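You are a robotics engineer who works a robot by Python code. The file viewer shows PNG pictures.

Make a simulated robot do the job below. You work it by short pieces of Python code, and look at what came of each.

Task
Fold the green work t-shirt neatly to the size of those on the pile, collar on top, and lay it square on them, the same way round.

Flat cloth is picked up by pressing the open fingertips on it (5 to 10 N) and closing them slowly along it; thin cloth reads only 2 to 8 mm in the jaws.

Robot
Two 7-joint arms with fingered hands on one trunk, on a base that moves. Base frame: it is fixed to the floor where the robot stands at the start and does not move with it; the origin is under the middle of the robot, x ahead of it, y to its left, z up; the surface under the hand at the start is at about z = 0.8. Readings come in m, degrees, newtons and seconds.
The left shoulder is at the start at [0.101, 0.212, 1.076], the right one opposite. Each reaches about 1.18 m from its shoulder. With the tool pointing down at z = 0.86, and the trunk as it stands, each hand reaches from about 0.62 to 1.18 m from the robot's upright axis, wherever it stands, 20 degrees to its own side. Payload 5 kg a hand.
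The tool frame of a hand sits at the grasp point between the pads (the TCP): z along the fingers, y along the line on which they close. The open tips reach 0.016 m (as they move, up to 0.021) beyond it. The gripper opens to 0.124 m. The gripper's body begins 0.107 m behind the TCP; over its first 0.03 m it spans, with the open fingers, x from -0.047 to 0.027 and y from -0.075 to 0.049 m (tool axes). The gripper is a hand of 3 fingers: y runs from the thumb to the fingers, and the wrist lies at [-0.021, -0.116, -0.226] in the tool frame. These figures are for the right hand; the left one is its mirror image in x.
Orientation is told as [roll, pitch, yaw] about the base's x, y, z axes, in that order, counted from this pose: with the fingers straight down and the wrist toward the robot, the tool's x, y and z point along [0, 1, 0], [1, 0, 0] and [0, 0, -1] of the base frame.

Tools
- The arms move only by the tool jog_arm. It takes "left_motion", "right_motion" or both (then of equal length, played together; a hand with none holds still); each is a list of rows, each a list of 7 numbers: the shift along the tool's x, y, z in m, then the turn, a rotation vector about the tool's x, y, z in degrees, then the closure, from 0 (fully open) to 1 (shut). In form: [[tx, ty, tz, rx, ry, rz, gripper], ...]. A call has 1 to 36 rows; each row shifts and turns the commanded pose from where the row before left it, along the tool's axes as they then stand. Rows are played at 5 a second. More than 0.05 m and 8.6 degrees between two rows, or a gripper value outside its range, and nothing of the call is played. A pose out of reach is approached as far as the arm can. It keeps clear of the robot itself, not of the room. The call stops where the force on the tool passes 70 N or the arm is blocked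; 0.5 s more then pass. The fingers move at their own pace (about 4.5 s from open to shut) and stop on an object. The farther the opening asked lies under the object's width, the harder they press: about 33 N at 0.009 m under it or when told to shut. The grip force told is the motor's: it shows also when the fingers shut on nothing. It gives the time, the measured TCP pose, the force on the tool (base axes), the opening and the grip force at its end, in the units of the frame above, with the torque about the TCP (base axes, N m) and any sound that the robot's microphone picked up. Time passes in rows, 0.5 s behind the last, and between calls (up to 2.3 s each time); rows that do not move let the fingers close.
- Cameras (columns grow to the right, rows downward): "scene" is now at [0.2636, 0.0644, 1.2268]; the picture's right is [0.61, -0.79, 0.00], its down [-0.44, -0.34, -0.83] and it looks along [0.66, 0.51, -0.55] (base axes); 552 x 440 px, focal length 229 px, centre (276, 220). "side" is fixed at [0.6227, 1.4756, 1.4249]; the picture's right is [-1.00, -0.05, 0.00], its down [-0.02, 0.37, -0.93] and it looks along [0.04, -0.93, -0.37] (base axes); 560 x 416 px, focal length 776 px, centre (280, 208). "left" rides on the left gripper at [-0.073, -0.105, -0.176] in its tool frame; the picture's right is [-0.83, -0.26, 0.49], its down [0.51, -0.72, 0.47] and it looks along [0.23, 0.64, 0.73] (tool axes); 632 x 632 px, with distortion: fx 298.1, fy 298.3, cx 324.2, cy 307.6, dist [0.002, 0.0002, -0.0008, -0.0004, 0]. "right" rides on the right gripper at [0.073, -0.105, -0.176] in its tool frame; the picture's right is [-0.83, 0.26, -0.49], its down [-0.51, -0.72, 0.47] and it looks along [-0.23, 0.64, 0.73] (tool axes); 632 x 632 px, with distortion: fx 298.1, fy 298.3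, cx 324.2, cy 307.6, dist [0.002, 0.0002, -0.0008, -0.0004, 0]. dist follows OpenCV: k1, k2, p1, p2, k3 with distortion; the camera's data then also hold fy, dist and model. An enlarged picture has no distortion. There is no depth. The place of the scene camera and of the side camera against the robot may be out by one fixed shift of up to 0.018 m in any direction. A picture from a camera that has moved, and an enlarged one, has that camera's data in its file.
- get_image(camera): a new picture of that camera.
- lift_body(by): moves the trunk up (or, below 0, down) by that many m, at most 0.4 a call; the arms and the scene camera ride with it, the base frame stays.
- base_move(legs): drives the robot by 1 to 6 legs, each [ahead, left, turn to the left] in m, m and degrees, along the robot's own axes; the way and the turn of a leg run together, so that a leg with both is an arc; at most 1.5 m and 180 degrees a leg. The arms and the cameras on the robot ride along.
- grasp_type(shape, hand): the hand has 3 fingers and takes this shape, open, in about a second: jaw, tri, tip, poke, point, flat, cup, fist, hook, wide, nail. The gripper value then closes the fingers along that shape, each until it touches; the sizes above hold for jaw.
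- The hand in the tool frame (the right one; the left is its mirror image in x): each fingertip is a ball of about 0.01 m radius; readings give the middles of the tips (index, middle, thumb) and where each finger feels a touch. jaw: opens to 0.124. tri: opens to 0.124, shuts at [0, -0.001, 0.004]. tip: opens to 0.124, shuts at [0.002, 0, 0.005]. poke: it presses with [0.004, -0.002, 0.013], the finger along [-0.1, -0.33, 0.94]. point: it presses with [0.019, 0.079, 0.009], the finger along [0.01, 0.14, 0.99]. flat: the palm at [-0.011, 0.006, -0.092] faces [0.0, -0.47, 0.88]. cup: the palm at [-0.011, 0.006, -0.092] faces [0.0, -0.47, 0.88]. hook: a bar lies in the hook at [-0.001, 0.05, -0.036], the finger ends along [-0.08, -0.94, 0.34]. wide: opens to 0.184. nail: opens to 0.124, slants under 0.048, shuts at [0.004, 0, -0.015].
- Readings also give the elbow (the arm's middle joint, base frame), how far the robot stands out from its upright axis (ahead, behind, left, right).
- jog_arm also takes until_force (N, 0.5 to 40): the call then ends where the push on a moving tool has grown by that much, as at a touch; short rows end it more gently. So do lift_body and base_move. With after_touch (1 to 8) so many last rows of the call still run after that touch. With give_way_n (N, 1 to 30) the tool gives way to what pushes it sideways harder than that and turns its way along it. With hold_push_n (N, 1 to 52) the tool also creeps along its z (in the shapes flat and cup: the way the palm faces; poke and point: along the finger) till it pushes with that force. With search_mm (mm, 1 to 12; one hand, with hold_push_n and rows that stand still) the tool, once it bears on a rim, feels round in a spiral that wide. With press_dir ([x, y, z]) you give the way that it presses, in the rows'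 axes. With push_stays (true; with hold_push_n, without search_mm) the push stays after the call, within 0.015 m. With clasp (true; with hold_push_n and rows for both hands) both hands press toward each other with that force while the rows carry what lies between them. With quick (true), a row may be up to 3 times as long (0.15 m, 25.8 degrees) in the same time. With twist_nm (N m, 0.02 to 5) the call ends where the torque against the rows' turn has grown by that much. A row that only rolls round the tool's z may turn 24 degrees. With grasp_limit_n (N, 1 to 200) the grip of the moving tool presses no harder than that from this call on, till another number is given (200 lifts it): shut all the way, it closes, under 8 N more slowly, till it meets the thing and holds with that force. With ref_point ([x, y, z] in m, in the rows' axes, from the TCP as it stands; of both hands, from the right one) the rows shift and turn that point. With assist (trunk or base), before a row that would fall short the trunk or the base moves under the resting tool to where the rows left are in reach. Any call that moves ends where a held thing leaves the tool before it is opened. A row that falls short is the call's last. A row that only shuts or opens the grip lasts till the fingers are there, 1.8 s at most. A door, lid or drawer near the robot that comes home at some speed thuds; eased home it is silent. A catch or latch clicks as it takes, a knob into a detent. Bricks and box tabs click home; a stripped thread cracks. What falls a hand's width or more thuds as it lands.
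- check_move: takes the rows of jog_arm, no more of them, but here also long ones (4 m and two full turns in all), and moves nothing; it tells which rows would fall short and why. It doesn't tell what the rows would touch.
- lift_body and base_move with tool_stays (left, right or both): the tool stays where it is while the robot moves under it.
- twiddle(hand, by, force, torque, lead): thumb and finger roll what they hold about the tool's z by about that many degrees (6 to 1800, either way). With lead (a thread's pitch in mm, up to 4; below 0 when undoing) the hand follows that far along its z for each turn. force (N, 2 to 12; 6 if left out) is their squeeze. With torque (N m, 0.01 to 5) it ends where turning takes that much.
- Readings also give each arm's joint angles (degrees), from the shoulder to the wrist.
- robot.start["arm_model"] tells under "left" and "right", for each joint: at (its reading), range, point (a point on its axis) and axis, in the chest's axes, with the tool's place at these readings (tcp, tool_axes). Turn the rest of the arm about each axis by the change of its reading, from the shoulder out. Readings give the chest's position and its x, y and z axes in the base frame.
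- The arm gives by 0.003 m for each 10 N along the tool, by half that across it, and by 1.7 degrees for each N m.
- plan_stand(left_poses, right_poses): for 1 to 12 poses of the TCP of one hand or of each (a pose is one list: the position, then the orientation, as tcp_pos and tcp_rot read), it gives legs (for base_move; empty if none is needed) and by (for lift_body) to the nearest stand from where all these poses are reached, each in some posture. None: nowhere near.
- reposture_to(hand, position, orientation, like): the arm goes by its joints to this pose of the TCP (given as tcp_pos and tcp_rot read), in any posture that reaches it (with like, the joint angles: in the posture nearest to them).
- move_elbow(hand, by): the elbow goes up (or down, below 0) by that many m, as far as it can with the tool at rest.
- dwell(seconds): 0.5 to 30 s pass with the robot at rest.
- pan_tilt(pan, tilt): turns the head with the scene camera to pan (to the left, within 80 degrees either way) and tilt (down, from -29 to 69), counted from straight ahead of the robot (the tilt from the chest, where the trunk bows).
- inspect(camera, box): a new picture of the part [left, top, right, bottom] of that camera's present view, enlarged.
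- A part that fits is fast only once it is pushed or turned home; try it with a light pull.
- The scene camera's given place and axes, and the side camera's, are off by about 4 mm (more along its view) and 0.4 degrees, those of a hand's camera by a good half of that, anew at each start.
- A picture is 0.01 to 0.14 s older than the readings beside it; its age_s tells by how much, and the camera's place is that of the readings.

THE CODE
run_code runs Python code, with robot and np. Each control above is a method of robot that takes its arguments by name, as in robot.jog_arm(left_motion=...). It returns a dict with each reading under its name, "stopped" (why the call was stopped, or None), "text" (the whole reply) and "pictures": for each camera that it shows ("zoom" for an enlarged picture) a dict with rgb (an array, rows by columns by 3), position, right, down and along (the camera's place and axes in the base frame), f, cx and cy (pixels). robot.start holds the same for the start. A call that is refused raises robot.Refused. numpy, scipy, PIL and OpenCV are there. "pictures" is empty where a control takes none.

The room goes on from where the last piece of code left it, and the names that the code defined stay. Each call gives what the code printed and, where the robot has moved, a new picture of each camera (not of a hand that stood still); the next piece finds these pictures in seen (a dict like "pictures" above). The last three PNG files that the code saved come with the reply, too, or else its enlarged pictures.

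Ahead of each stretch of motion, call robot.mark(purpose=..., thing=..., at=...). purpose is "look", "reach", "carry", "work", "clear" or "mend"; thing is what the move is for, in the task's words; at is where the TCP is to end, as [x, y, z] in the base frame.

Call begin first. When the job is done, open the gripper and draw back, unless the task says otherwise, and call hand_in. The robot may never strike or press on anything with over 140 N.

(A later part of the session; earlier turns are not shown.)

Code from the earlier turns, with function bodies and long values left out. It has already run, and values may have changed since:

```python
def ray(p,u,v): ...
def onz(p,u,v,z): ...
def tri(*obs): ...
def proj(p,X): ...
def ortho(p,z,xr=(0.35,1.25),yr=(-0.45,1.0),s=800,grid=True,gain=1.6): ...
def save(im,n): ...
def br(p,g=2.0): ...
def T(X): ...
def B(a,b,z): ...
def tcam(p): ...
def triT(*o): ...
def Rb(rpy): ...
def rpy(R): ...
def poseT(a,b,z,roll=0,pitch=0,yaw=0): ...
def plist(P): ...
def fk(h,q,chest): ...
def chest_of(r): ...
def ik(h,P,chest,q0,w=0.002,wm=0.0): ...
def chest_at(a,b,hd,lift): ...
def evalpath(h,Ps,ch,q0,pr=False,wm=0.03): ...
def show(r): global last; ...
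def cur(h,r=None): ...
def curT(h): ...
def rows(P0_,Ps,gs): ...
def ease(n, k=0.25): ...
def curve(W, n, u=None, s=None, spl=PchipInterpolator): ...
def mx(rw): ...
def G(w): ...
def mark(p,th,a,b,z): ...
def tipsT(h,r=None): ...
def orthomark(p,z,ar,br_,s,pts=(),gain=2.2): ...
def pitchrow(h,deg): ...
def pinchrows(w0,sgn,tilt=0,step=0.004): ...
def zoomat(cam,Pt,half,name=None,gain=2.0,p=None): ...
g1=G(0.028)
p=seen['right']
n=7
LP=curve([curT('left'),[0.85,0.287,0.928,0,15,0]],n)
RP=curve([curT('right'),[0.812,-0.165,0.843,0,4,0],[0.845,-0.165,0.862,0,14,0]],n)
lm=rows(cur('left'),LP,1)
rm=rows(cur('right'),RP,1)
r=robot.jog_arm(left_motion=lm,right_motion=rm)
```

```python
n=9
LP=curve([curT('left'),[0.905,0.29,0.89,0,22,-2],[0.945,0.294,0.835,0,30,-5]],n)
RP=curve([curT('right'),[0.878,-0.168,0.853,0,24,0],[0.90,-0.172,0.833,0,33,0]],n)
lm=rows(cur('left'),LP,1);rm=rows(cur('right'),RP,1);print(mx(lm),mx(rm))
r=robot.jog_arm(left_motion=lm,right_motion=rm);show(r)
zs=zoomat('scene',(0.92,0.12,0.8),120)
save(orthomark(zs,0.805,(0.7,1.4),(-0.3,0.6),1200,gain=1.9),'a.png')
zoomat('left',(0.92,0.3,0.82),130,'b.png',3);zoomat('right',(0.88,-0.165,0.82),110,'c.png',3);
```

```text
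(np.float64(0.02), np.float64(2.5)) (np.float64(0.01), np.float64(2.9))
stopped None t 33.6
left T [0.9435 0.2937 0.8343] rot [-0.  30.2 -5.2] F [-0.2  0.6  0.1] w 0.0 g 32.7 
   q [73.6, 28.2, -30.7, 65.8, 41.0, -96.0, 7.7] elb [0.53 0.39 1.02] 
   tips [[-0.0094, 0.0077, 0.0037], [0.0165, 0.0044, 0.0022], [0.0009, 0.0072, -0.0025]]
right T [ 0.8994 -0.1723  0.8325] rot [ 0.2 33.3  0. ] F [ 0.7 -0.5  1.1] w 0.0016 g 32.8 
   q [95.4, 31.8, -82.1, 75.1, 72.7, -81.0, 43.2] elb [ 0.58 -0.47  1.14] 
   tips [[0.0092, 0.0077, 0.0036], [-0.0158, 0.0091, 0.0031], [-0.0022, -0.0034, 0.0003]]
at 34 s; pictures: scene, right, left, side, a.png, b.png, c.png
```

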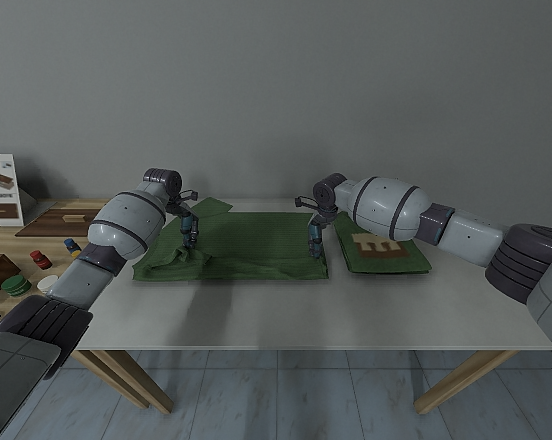

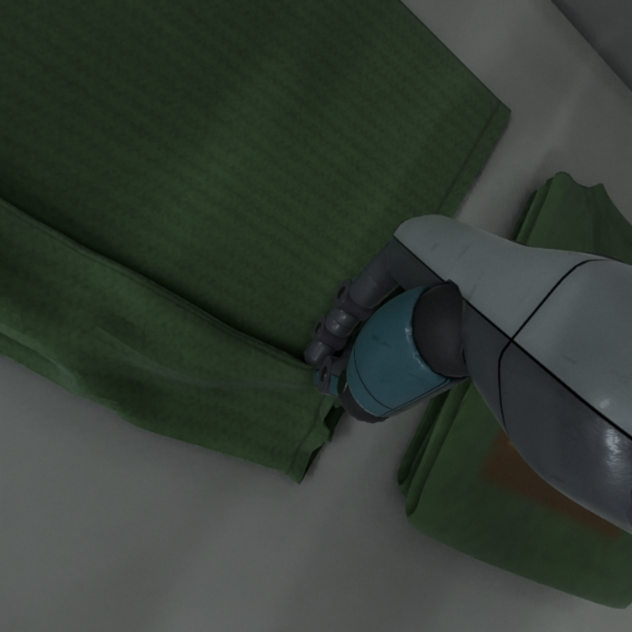

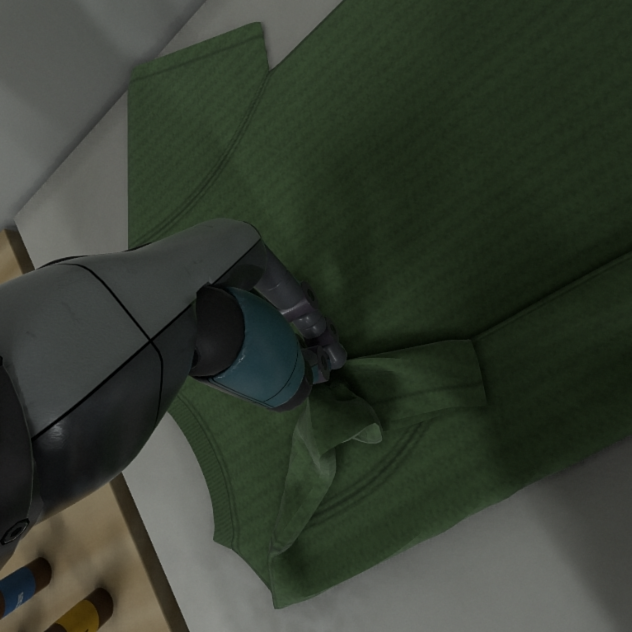

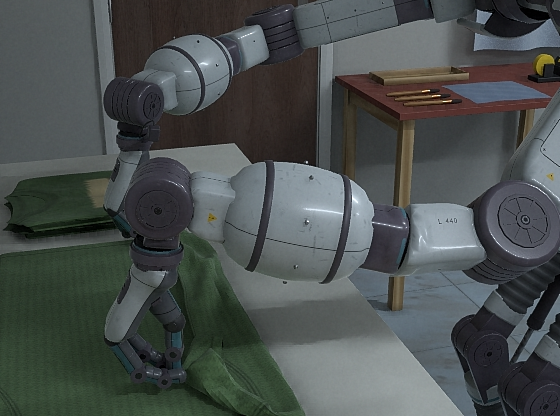

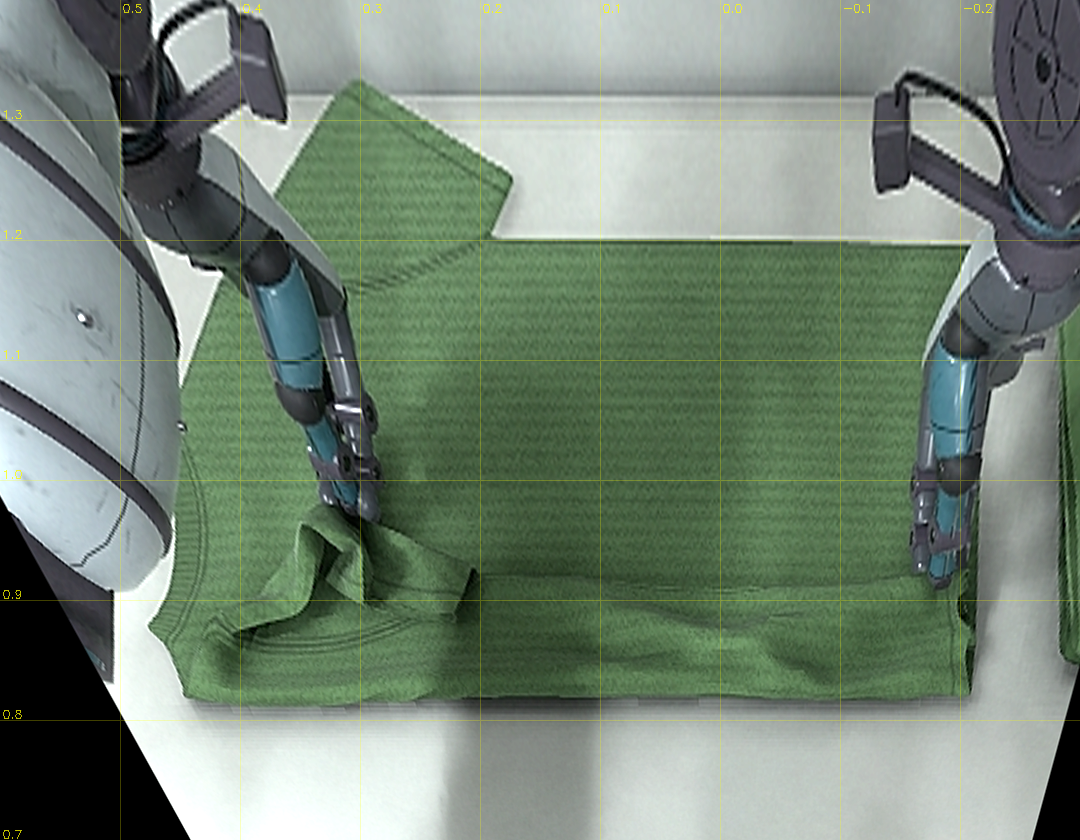

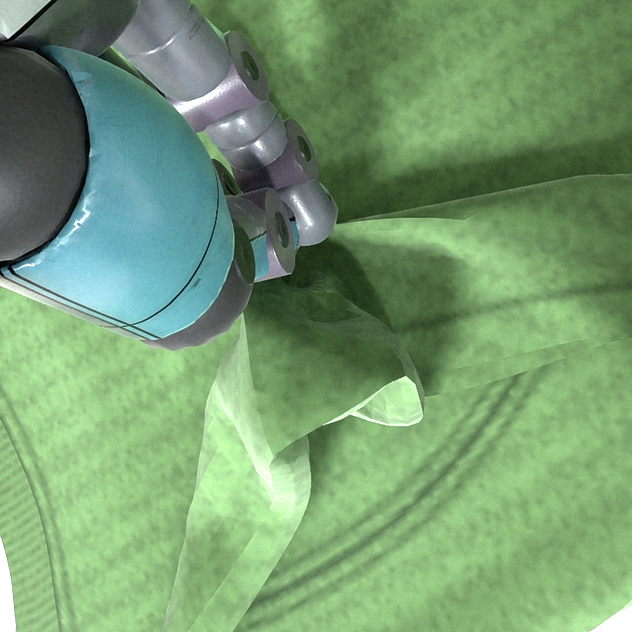

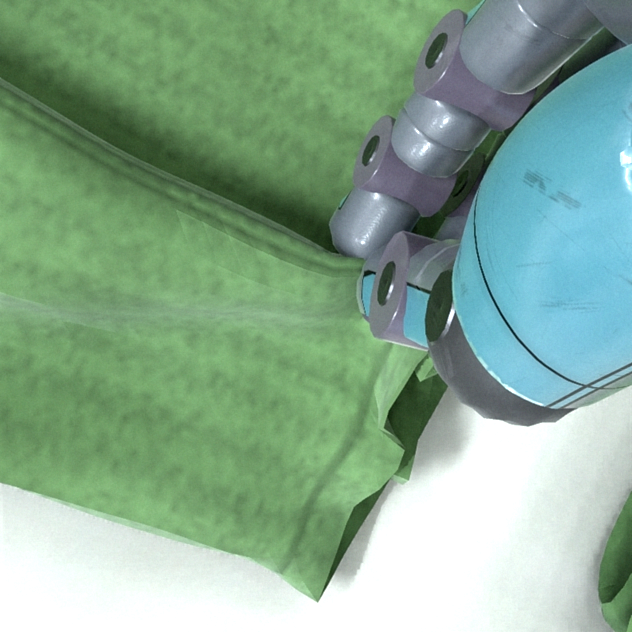

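```python
L1=[0.951,0.298,0.830,0,30,-5];R1=[0.902,-0.182,0.829,0,33,0]
LP=curve([curT('left'),L1],3);RP=curve([curT('right'),R1],3)
r=robot.jog_arm(left_motion=rows(cur('left'),LP,1),right_motion=rows(cur('right'),RP,1));last=r
mark('clear','green work t-shirt',1.03,0.28,0.92)
go=G(0.028)
n=9
LP=curve([curT('left'),[0.975,0.298,0.86,0,24,-6],[1.02,0.28,0.93,0,0,-20]],n)
RP=curve([curT('right'),[0.925,-0.182,0.86,0,26,0],[0.99,-0.18,0.92,0,0,0]],n)
z=[[0,0,0,0,0,0,go]]
lm=z+rows(cur('left'),LP,go);rm=z+rows(cur('right'),RP,go);print(mx(lm),mx(rm))
r=robot.jog_arm(left_motion=lm,right_motion=rm);show(r)
zs=zoomat('scene',(0.92,0.12,0.8),120)
save(orthomark(zs,0.805,(0.7,1.4),(-0.3,0.6),1200,gain=1.9),'a.png')
zoomat('scene',(0.9,0.3,0.81),46,'b.png',2.2);zoomat('side',(0.88,0.15,0.82),170,'c.png',2.2);
```

```text
(np.float64(0.021), np.float64(6.2)) (np.float64(0.021), np.float64(5.6))
stopped None t 38.1
left T [1.0198 0.2811 0.9303] rot [  0.   -0.2 -19.9] F [-0.2  0.3 -0.1] w 0.0269 g 0.0 
   q [70.8, 31.5, -23.5, 77.5, 45.8, -75.5, -5.7] elb [0.51 0.42 1.01] 
   tips [[-0.0078, 0.0234, 0.0056], [0.0154, 0.0235, 0.0052], [0.0004, -0.0252, 0.0035]]
right T [ 0.9902 -0.1801  0.9196] rot [ 0.   0.4 -0. ] F [-0.6 -0.3  0.1] w 0.0269 g 0.1 
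   q [97.8, 38.2, -80.8, 88.4, 47.6, -65.7, 55.9] elb [ 0.56 -0.51  1.16] 
   tips [[0.008, 0.0238, 0.0056], [-0.0161, 0.0231, 0.005], [-0.0005, -0.0255, 0.0037]]
at 38 s; pictures: scene, right, left, side, a.png, b.png, c.png
```

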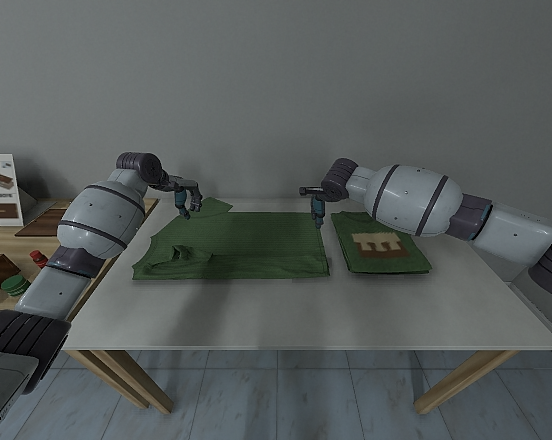

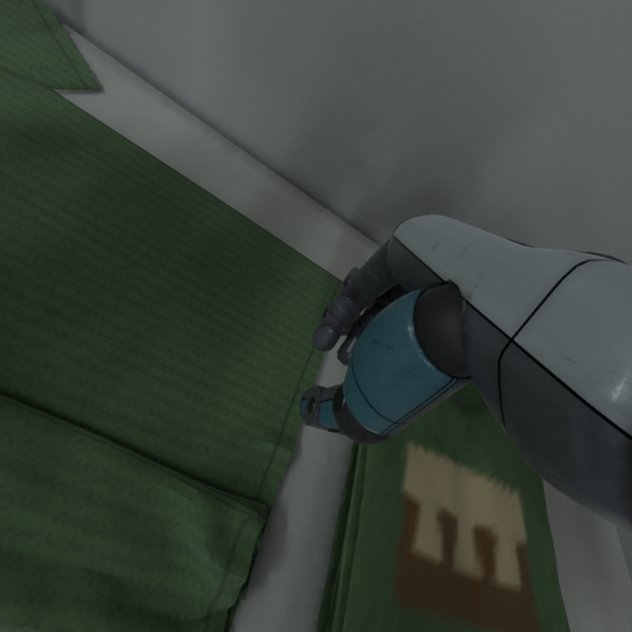

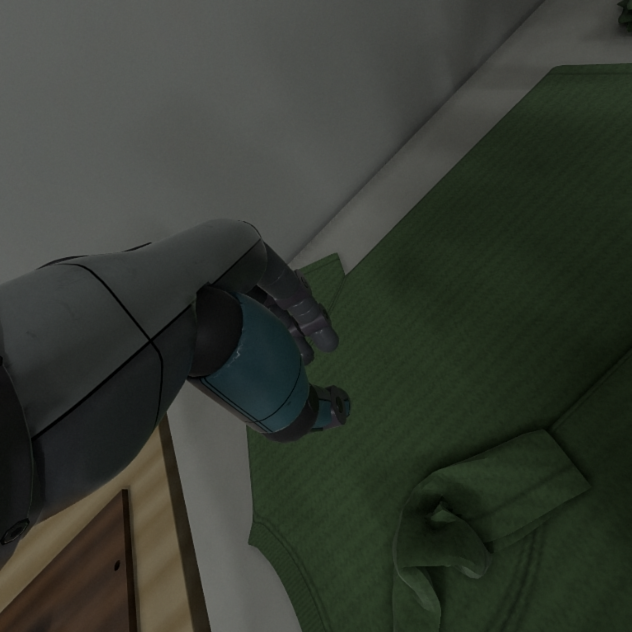

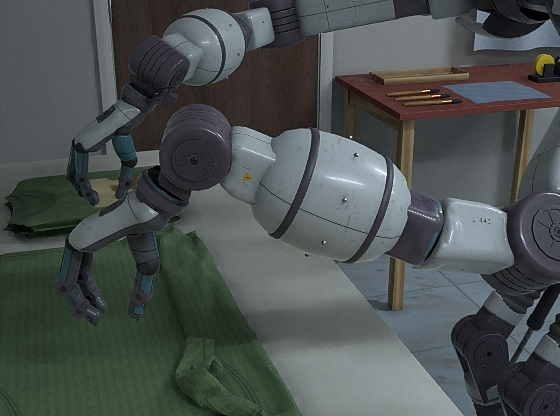

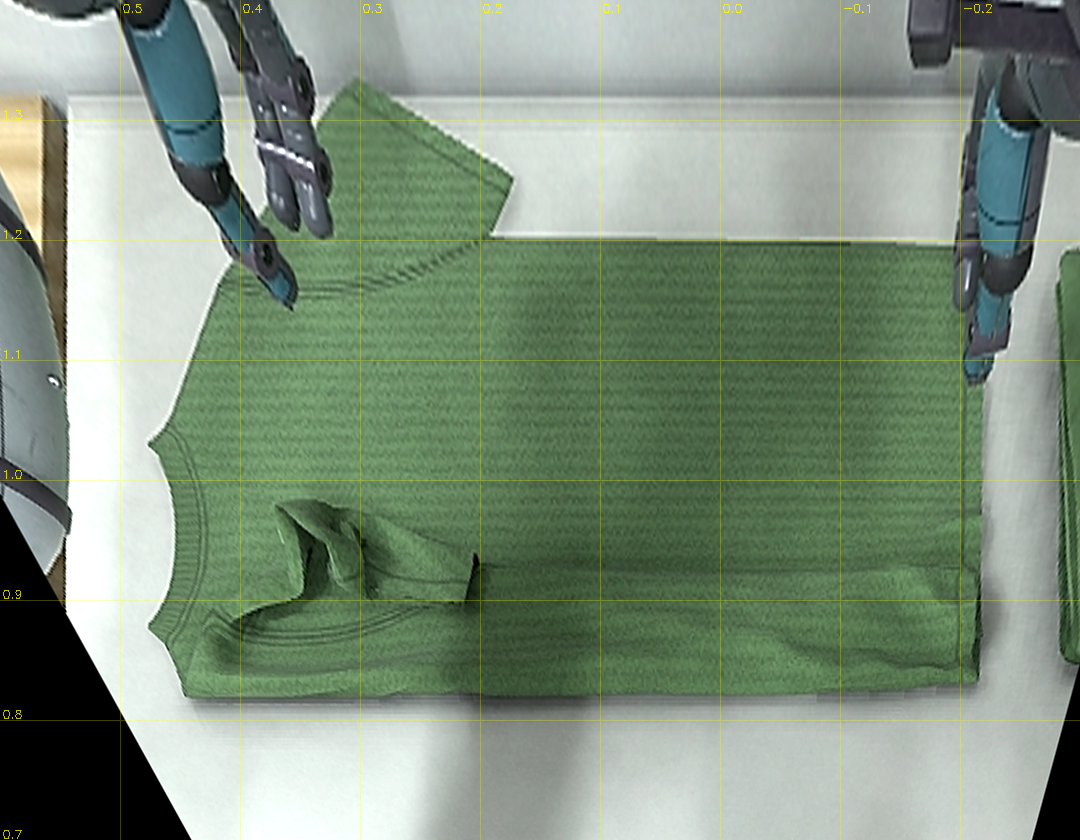

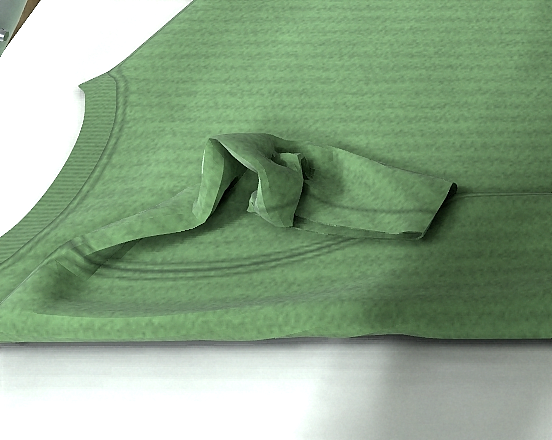

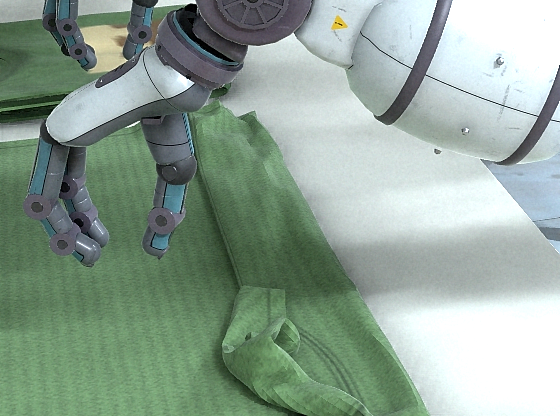

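```python
za=zoomat('left',(0.93,0.31,0.815),100,'a.png',3.2)
zb=zoomat('scene',(0.92,0.31,0.815),40,'b.png',2.4)
zc=zoomat('side',(0.92,0.31,0.815),62,'c.png',2.4)
```

```text
at 38 s; pictures: a.png, b.png, c.png
```

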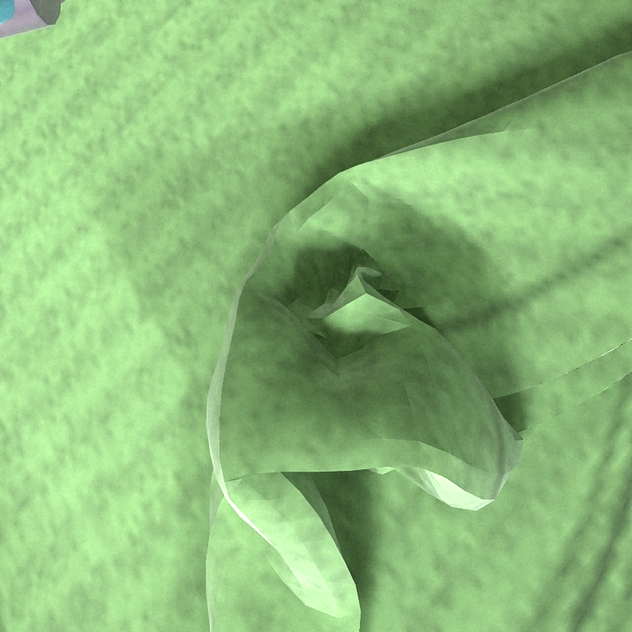

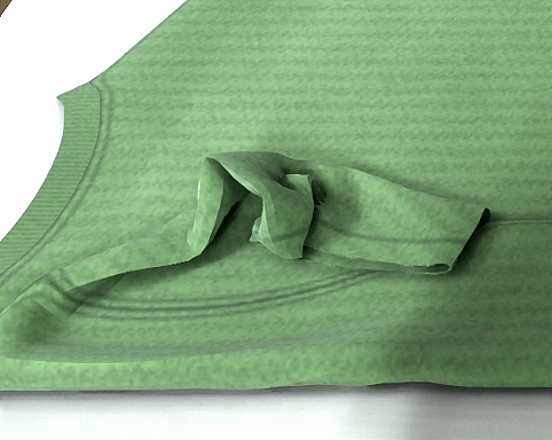

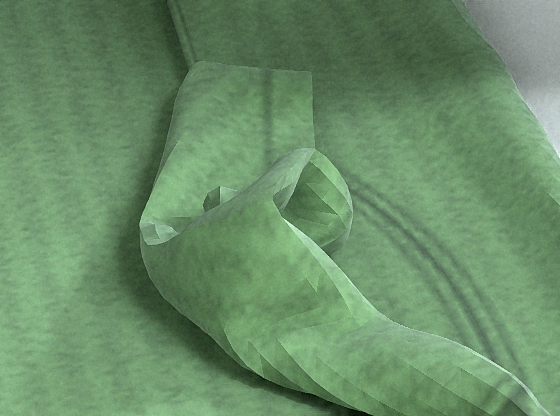

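```python
print('peak',triT((za,226,494),(zb,207,157),(zc,275,197)))
print('peak2',triT((za,226,494),(zb,207,157)))
print('tip',triT((za,485,508),(zb,253,238)))
print('tipb',triT((za,522,437),(zb,302,257)))
print('spike',triT((za,360,268),(zb,308,176),(zc,218,187)))
print('cuff low corner',triT((zb,449,270),(zc,312,72)))
print('armpit',triT((zb,487,208),(zc,196,62)))
print('left lobe',triT((za,352,612),(zb,192,255)))
print('front',triT((za,240,285),(zc,141,225)))
```

```text
peak (array([0.9216, 0.3364, 0.8592]), [0.0063, 0.0017, 0.0049])
peak2 (array([0.9154, 0.3329, 0.8672]), [0.0021, 0.0021])
tip (array([0.8858, 0.3031, 0.8394]), [0.0015, 0.0015])
tipb (array([0.8899, 0.288 , 0.8201]), [0.0019, 0.0019])
spike (array([0.932 , 0.2912, 0.8355]), [0.0037, 0.0012, 0.0033])
cuff low corner (array([0.8868, 0.2091, 0.8171]), [0.0024, 0.0024])
armpit (array([0.9242, 0.1976, 0.8217]), [0.001, 0.001])
left lobe (array([0.8894, 0.3416, 0.8227]), [0.0001, 0.0001])
front (array([0.9523, 0.3132, 0.8388]), [0.01, 0.01])
at 38 s; pictures: none, as the robot has not moved
```

```python
mark('mend','green work t-shirt: lay the near sleeve flat',0.893,0.3,0.831)
n=13
LP=curve([curT('left'),[0.93,0.296,0.91,0,0,-48],[0.895,0.3,0.875,0,0,-60],[0.893,0.3,0.832,0,0,-60]],n)
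lm=rows(cur('left'),LP,G(0.038));print(mx(lm))
r=robot.jog_arm(left_motion=lm);show(r)
zoomat('left',(0.893,0.3,0.825),90,'a.png',3.2);zoomat('scene',(0.9,0.31,0.815),40,'b.png',2.4);zoomat('side',(0.9,0.31,0.815),62,'c.png',2.4);
```

```text
(np.float64(0.021), np.float64(5.5))
stopped None t 41.1
left T [0.8926 0.2985 0.8316] rot [ -0.3   0.  -59.8] F [-0.2 -0.   0. ] w 0.0351 g 0.0 
   q [58.3, 39.1, -21.4, 81.7, 72.8, -78.5, -47.7] elb [0.42 0.47 0.98] 
   tips [[-0.0081, 0.0286, 0.0048], [0.0161, 0.0285, 0.0052], [-0.0002, -0.0304, 0.0042]]
right T [ 0.9904 -0.1808  0.9198] rot [ 0.   0.4 -0. ] F [-0.2 -0.2 -0.2] w 0.0269 g 0.1 
   q [97.7, 38.2, -80.9, 88.3, 47.6, -65.6, 55.9] elb [ 0.56 -0.51  1.17] 
   tips [[0.008, 0.0238, 0.0056], [-0.0161, 0.0231, 0.005], [-0.0005, -0.0255, 0.0037]]
at 41 s; pictures: scene, left, side, a.png, b.png, c.png
```

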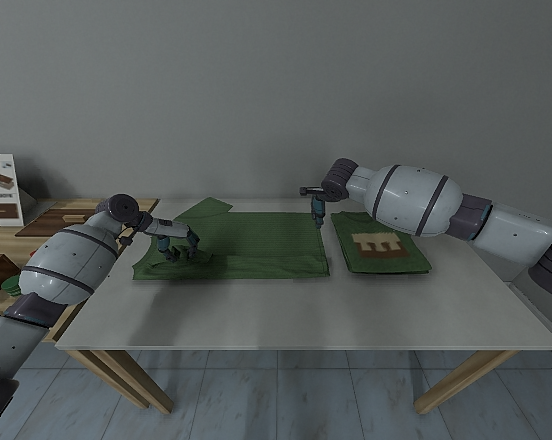

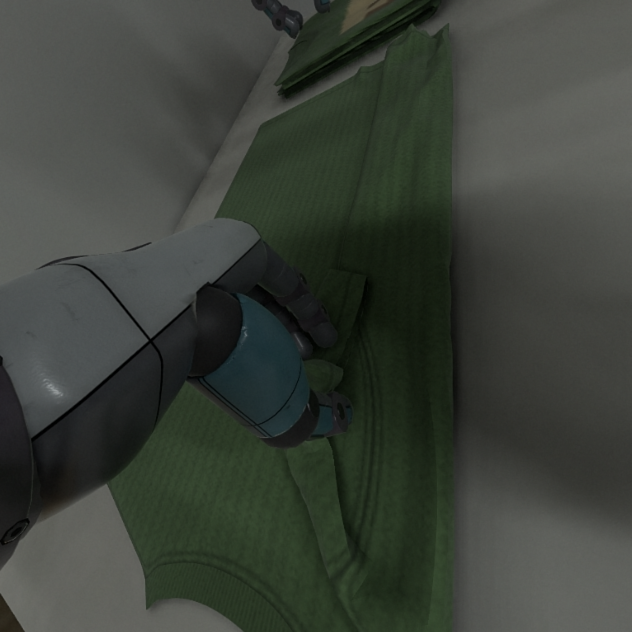

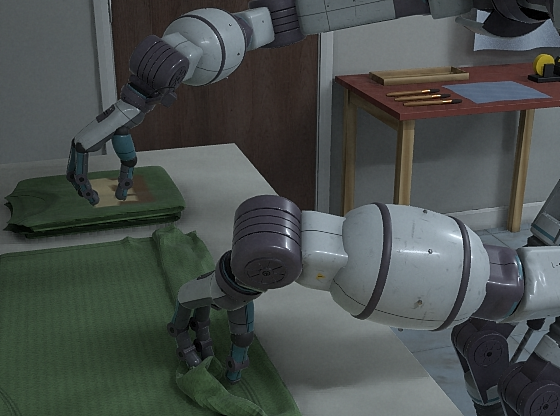

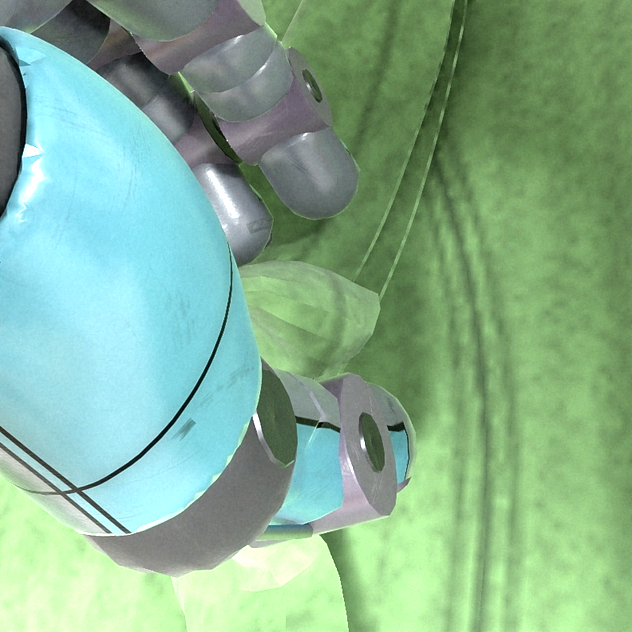

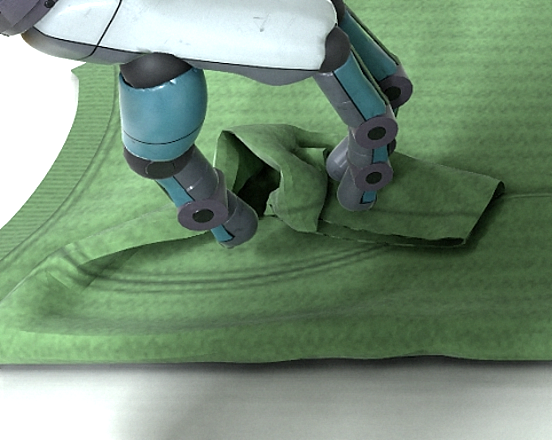

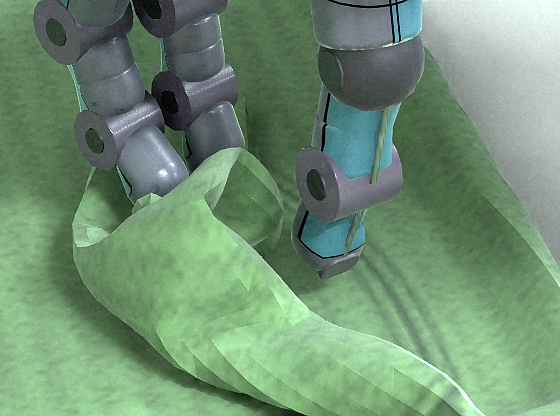

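```python
lm=[[0.004,0,0.001,0,0,0,G(0.03)],[0,0,0,0,0,0,1],[0,0,0,0,0,0,1]]
r=robot.jog_arm(left_motion=lm,grasp_limit_n=15);show(r)
n=10
LP=curve([curT('left'),[0.915,0.302,0.862,0,4,-55],[0.965,0.305,0.872,0,10,-45],[1.02,0.308,0.848,0,15,-35]],n)
lm=rows(cur('left'),LP,1);print(mx(lm))
r=robot.jog_arm(left_motion=lm);show(r)
zoomat('left',(0.98,0.3,0.825),130,'a.png',3.2);zoomat('scene',(0.95,0.31,0.815),46,'b.png',2.4);zoomat('side',(0.95,0.31,0.815),90,'c.png',2.4);
```

```text
stopped None t 43.4
left T [0.8954 0.3005 0.8305] rot [ -0.2  -0.  -59.8] F [-0.1 -0.4  0.1] w 0.0 g 14.5 
   q [58.6, 39.0, -21.5, 81.0, 72.8, -78.5, -48.2] elb [0.42 0.47 0.98] 
   tips [[-0.0085, -0.0021, 0.0027], [0.0154, 0.004, 0.0041], [0.0023, -0.0121, 0.0045]]
right T [ 0.9903 -0.1807  0.9197] rot [ 0.   0.4 -0. ] F [-0.1 -0.2  0. ] w 0.0269 g 0.1 
   q [97.7, 38.2, -80.9, 88.3, 47.6, -65.6, 55.9] elb [ 0.56 -0.51  1.17] 
   tips [[0.008, 0.0238, 0.0056], [-0.0161, 0.0231, 0.005], [-0.0005, -0.0255, 0.0037]]
(np.float64(0.02), np.float64(4.4))
stopped None t 46.2
left T [1.0205 0.3077 0.8479] rot [ -0.1  15.  -35.3] F [-0.4 -0.1 -0.2] w 0.0 g 15.2 
   q [78.6, 28.0, -31.5, 55.8, 52.3, -80.3, -28.1] elb [0.55 0.39 1.05] 
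   tips [[-0.0085, -0.0021, 0.0027], [0.0158, 0.0039, 0.005], [0.0026, -0.0122, 0.004]]
right T [ 0.9903 -0.1807  0.9197] rot [ 0.   0.4 -0. ] F [-0.5 -0.2  0.1] w 0.0269 g 0.1 
   q [97.7, 38.2, -80.9, 88.3, 47.6, -65.6, 55.9] elb [ 0.56 -0.51  1.17] 
   tips [[0.008, 0.0238, 0.0056], [-0.0161, 0.0231, 0.005], [-0.0005, -0.0255, 0.0037]]
at 46 s; pictures: scene, left, side, a.png, b.png, c.png
```

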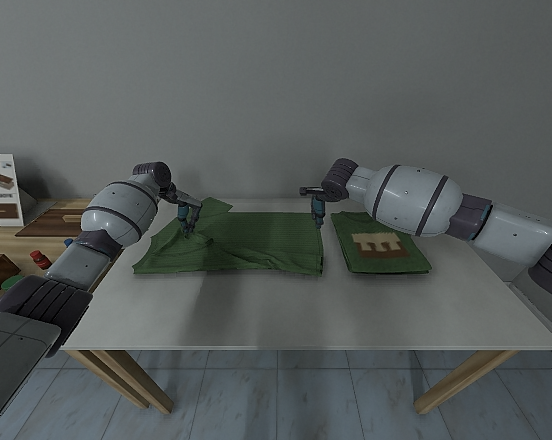

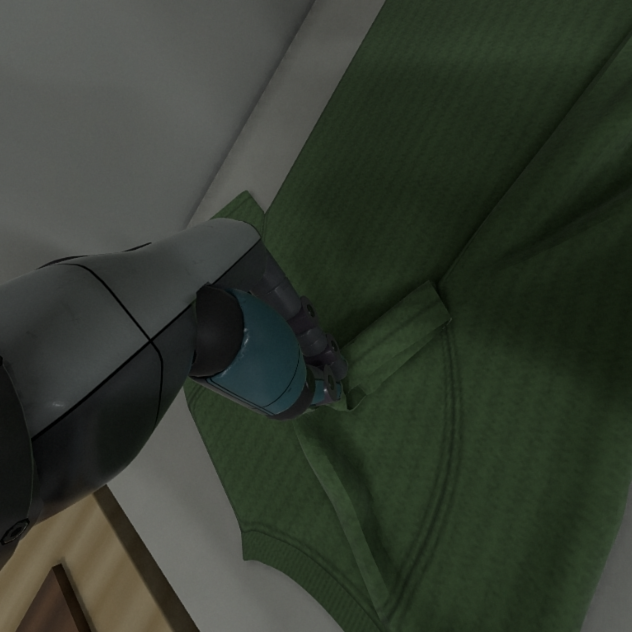

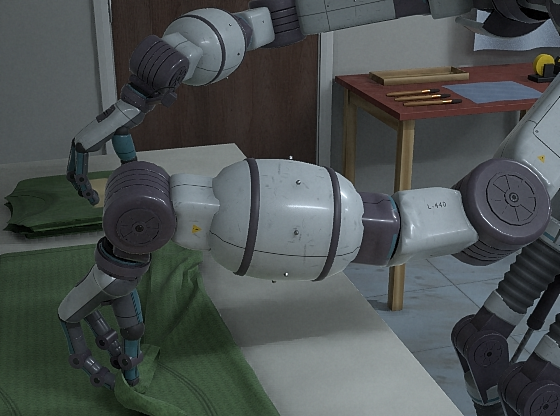

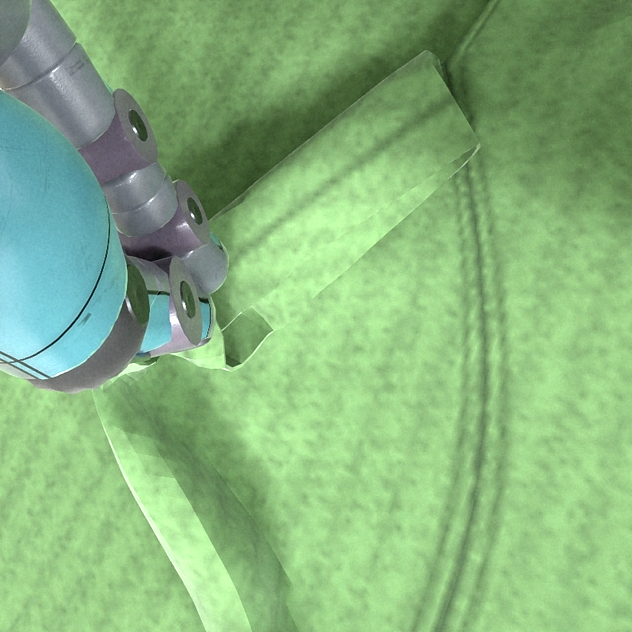

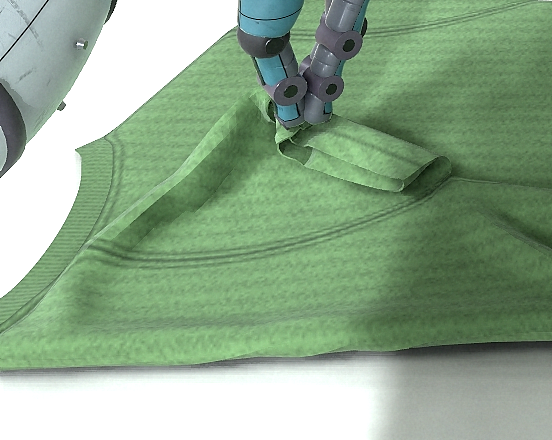

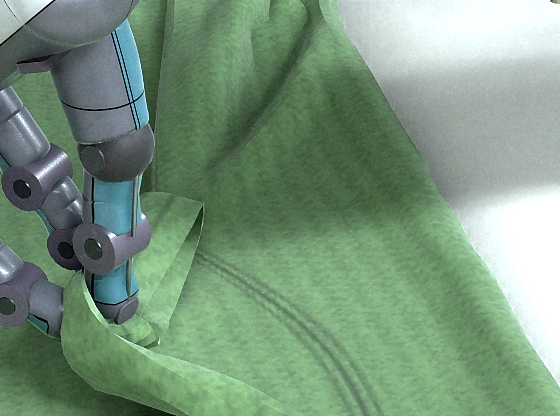

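```python
zs=zoomat('scene',(0.92,0.12,0.8),120)
save(orthomark(zs,0.805,(0.7,1.4),(-0.3,0.6),1200,gain=1.9),'a.png')
zoomat('scene',(0.9,-0.05,0.81),65,'b.png',2.4);zoomat('right',(0.88,-0.1,0.81),200,'c.png',3);
```

```text
at 46 s; pictures: a.png, b.png, c.png
```

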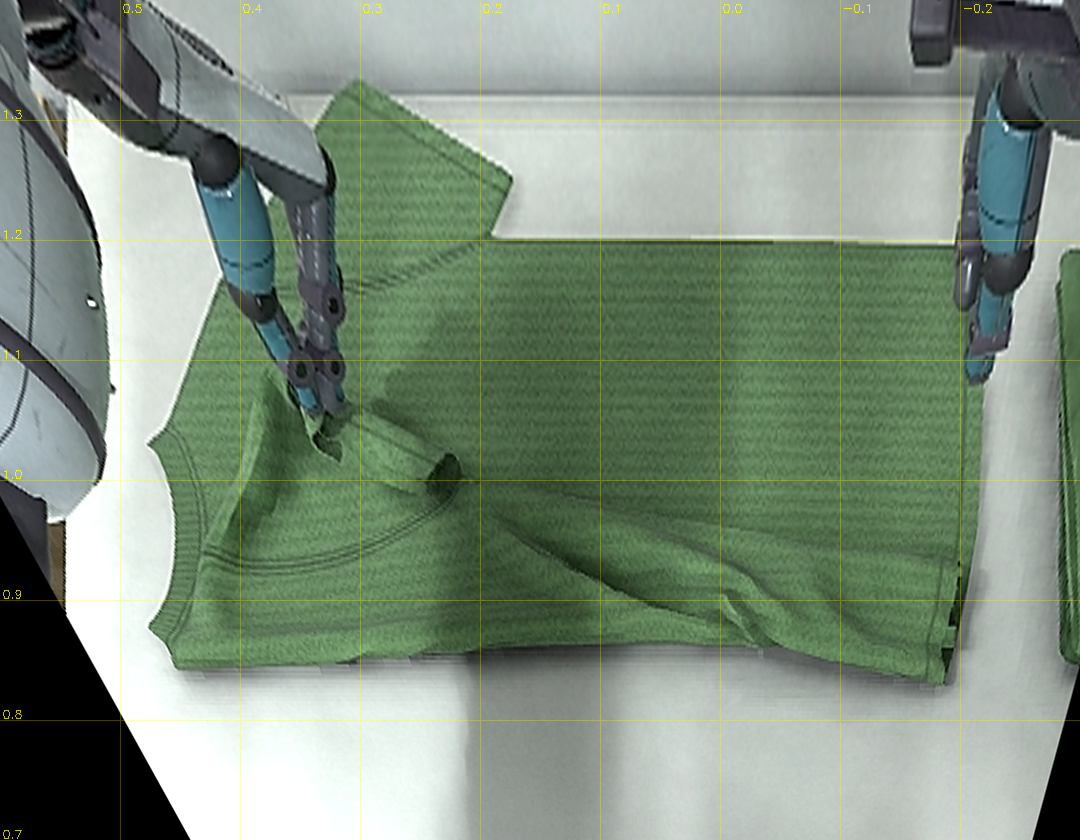

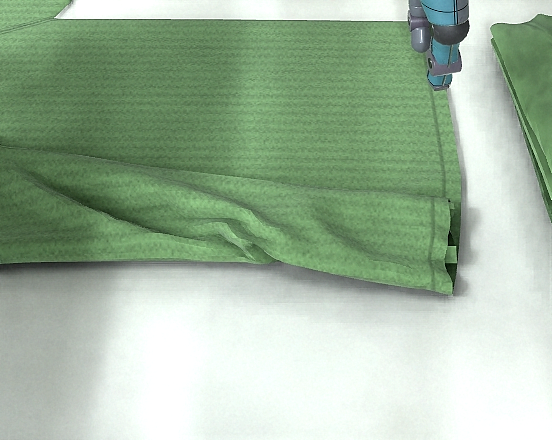

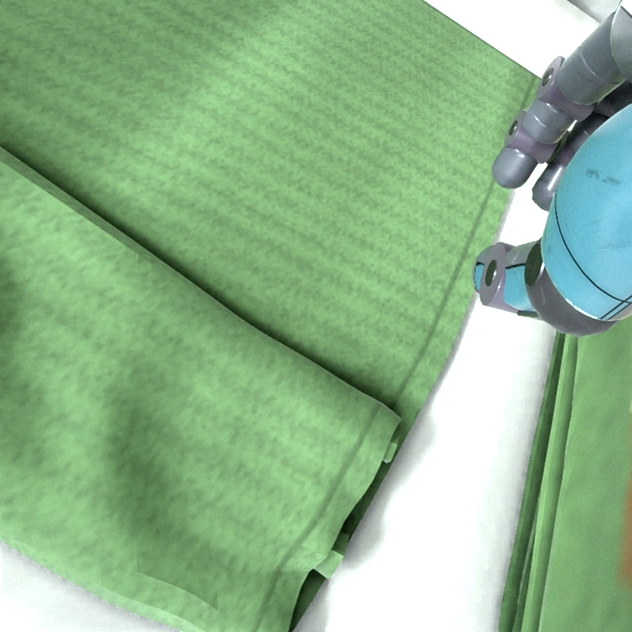

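```python
zr=zoomat('right',(0.9,-0.17,0.81),110,'a.png',3.2)
zb=zoomat('scene',(0.9,-0.17,0.81),36,'b.png',2.4)
zc=zoomat('left',(0.9,-0.17,0.81),60,'c.png',3)
print(proj(zr,B(0.935,-0.195,0.81)),proj(zb,B(0.935,-0.195,0.81)))
```

```text
[[4.48997846e+02 2.13862356e+02 2.61536558e-01]] [[318.89820464 169.9548209    0.85273315]]
at 46 s; pictures: a.png, b.png, c.png
```

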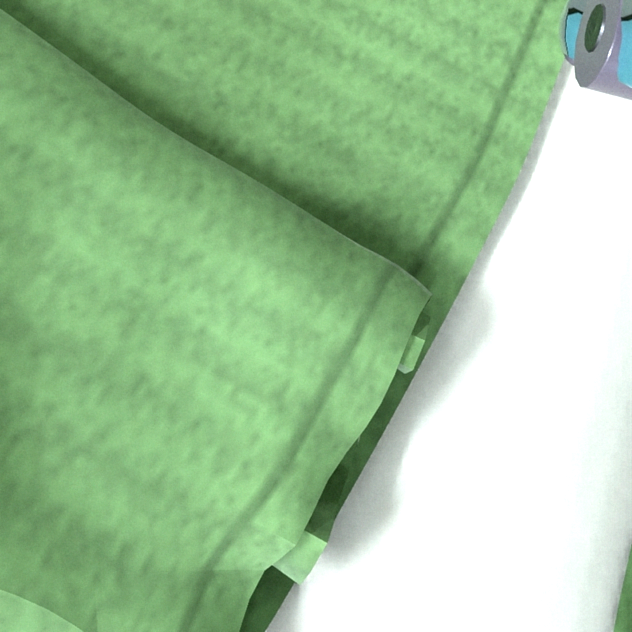

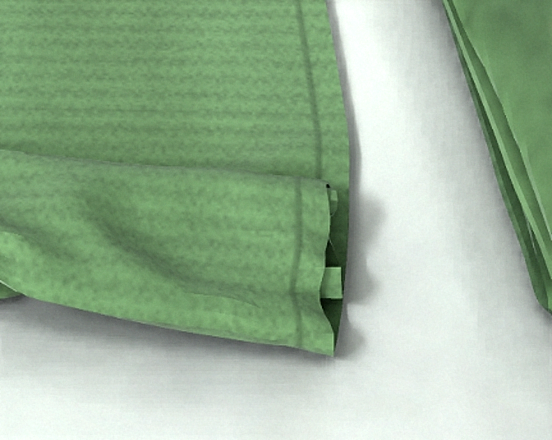

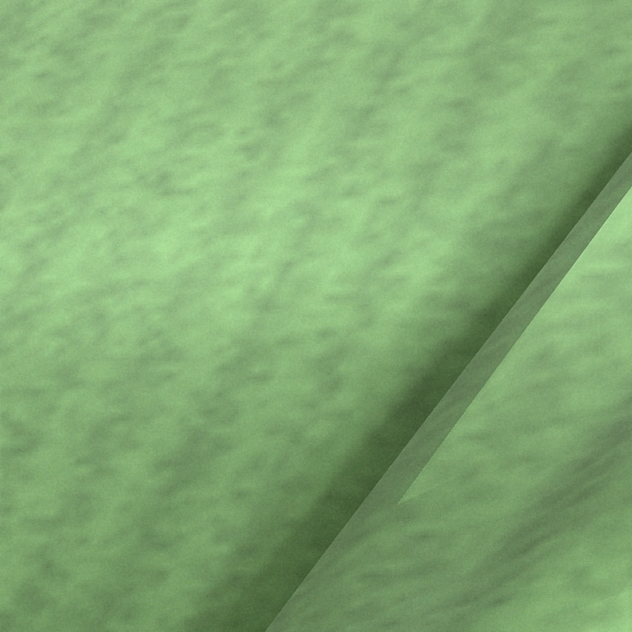

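```python
print('corner',triT((zr,430,293),(zb,329,185)))
print('stitch',triT((zr,392,263),(zb,298,179)))
print('sq',triT((zr,326,543),(zb,341,268)),triT((zr,304,583),(zb,342,298)))
print('body stitch',triT((zr,545,0),(zb,305,40)))
for z_ in (0.81,0.82,0.83): print(z_,[T(onz(zr,u,v,z_)).round(3) for u,v in ((430,293),(320,220),(200,150))],[T(onz(zb,u,v,z_)).round(3) for u,v in ((329,185),(250,174),(150,166))])
```

```text
corner (array([ 0.9133, -0.1947,  0.8223]), [0.0004, 0.0004])
stitch (array([ 0.9163, -0.1807,  0.8234]), [0.0001, 0.0001])
sq (array([ 0.86  , -0.1911,  0.8253]), [0.0005, 0.0005]) (array([ 0.8515, -0.1919,  0.8154]), [0.0, 0.0])
body stitch (array([ 0.9976, -0.193 ,  0.8379]), [0.0013, 0.0013])
0.81 [array([ 0.915, -0.198,  0.81 ]), array([ 0.921, -0.16 ,  0.81 ]), array([ 0.925, -0.121,  0.81 ])] [array([ 0.925, -0.198,  0.81 ]), array([ 0.932, -0.161,  0.81 ]), array([ 0.938, -0.113,  0.81 ])]
0.82 [array([ 0.914, -0.195,  0.82 ]), array([ 0.92 , -0.158,  0.82 ]), array([ 0.924, -0.12 ,  0.82 ])] [array([ 0.916, -0.196,  0.82 ]), array([ 0.923, -0.159,  0.82 ]), array([ 0.928, -0.112,  0.82 ])]
0.83 [array([ 0.913, -0.192,  0.83 ]), array([ 0.918, -0.156,  0.83 ]), array([ 0.922, -0.12 ,  0.83 ])] [array([ 0.906, -0.193,  0.83 ]), array([ 0.913, -0.157,  0.83 ]), array([ 0.919, -0.111,  0.83 ])]
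at 46 s; pictures: none, as the robot has not moved
```

```python
mark('mend','green work t-shirt: take the flap at the hem',0.895,-0.16,0.836)
n=14
RP=curve([curT('right'),[0.945,-0.163,0.858,0,34,0],[0.926,-0.16,0.8365,0,40,0],[0.894,-0.16,0.836,0,40,0]],n,u=[0,0.55,0.75,1])
rm=rows(cur('right'),RP,G(0.028));print(mx(rm))
r=robot.jog_arm(right_motion=rm);show(r)
zoomat('right',(0.9,-0.16,0.82),100,'a.png',3.2);zoomat('scene',(0.9,-0.17,0.81),36,'b.png',2.4);zoomat('side',(0.9,-0.16,0.82),46,'c.png',2.4);
```

```text
(np.float64(0.015), np.float64(6.6))
stopped None t 49.5
left T [1.0205 0.308  0.8485] rot [  0.   14.9 -35.3] F [-0.5  0.2 -0.1] w 0.0 g 14.9 
   q [78.6, 28.0, -31.5, 55.9, 52.2, -80.2, -28.2] elb [0.55 0.39 1.05] 
   tips [[-0.0085, -0.0021, 0.0027], [0.0158, 0.0039, 0.005], [0.0026, -0.0122, 0.004]]
right T [ 0.8946 -0.1594  0.8356] rot [ 0.4 39.6  0.3] F [1.6 0.6 2.9] w 0.0273 g 0.1 
   q [95.4, 28.3, -81.1, 69.5, 76.5, -85.9, 40.2] elb [ 0.59 -0.44  1.14] 
   tips [[0.008, 0.0238, 0.0056], [-0.0151, 0.0231, 0.0038], [-0.0005, -0.0255, 0.0037]]
at 50 s; pictures: scene, right, side, a.png, b.png, c.png
```

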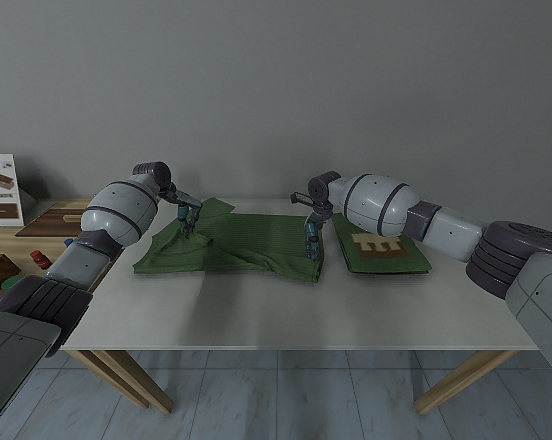

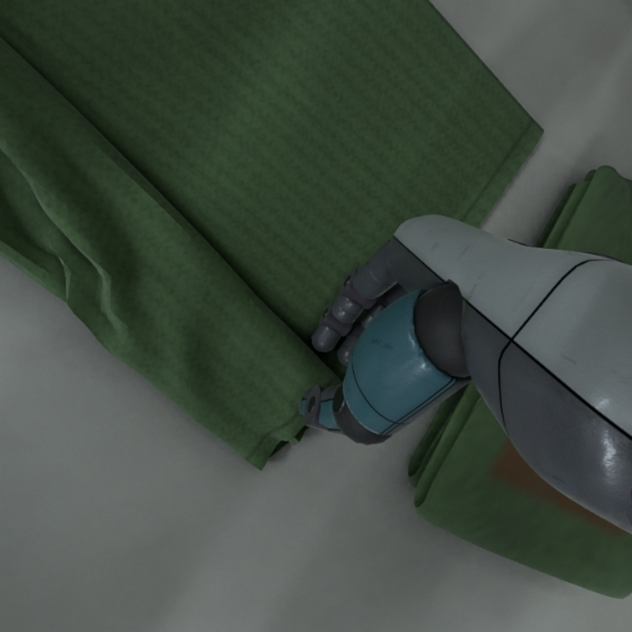

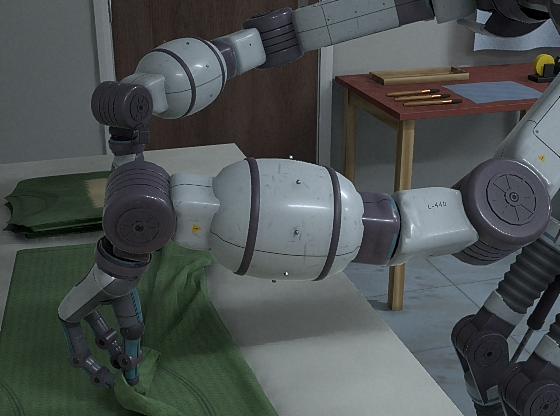

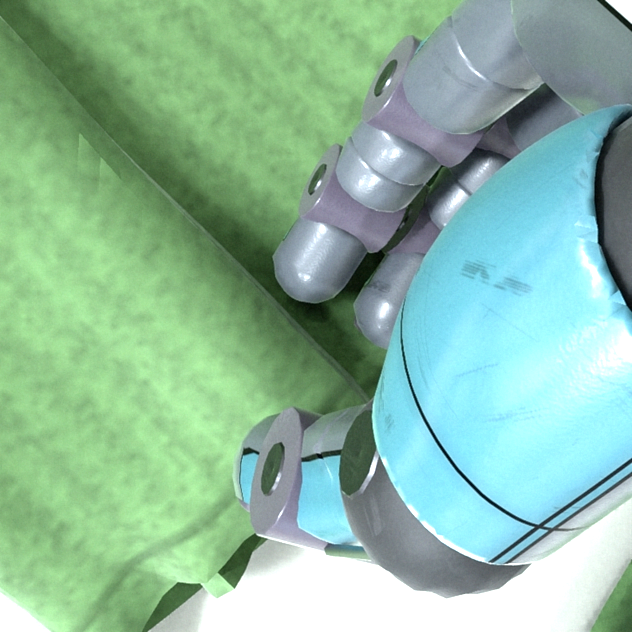

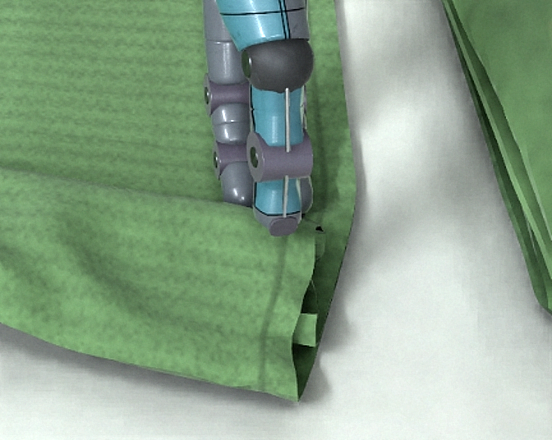

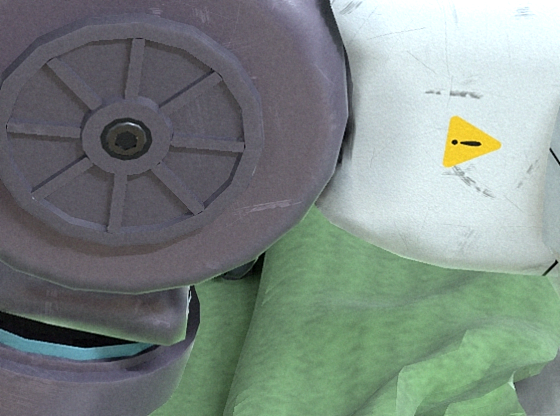

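```python
c=curT('right')
RP=[poseT(0.8935,-0.159,0.8375,0,35,0),poseT(0.892,-0.158,0.8365,0,31,0)]+[poseT(a,-0.157,0.8355,0,30,0) for a in (0.886,0.878,0.871,0.868)]
r=robot.jog_arm(right_motion=rows(cur('right'),RP,G(0.028)));show(r)
zoomat('right',(0.88,-0.16,0.82),100,'a.png',3.2);zoomat('scene',(0.88,-0.17,0.81),36,'b.png',2.4);
```

```text
stopped None t 51.3
left T [1.0206 0.308  0.8485] rot [  0.   14.9 -35.3] F [-0.3  0.1 -0.2] w 0.0 g 15.2 
   q [78.6, 28.0, -31.4, 55.9, 52.2, -80.2, -28.1] elb [0.55 0.39 1.05] 
   tips [[-0.0085, -0.0021, 0.0027], [0.0158, 0.0039, 0.005], [0.0026, -0.0122, 0.004]]
right T [ 0.8674 -0.1571  0.835 ] rot [-0.3 30.1  0. ] F [0.8 0.1 0.4] w 0.0273 g 0.1 
   q [94.6, 34.7, -82.6, 84.5, 69.0, -80.3, 49.8] elb [ 0.57 -0.49  1.14] 
   tips [[0.008, 0.0238, 0.0056], [-0.0144, 0.0227, 0.0052], [-0.0005, -0.0255, 0.0037]]
at 51 s; pictures: scene, right, side, a.png, b.png
```

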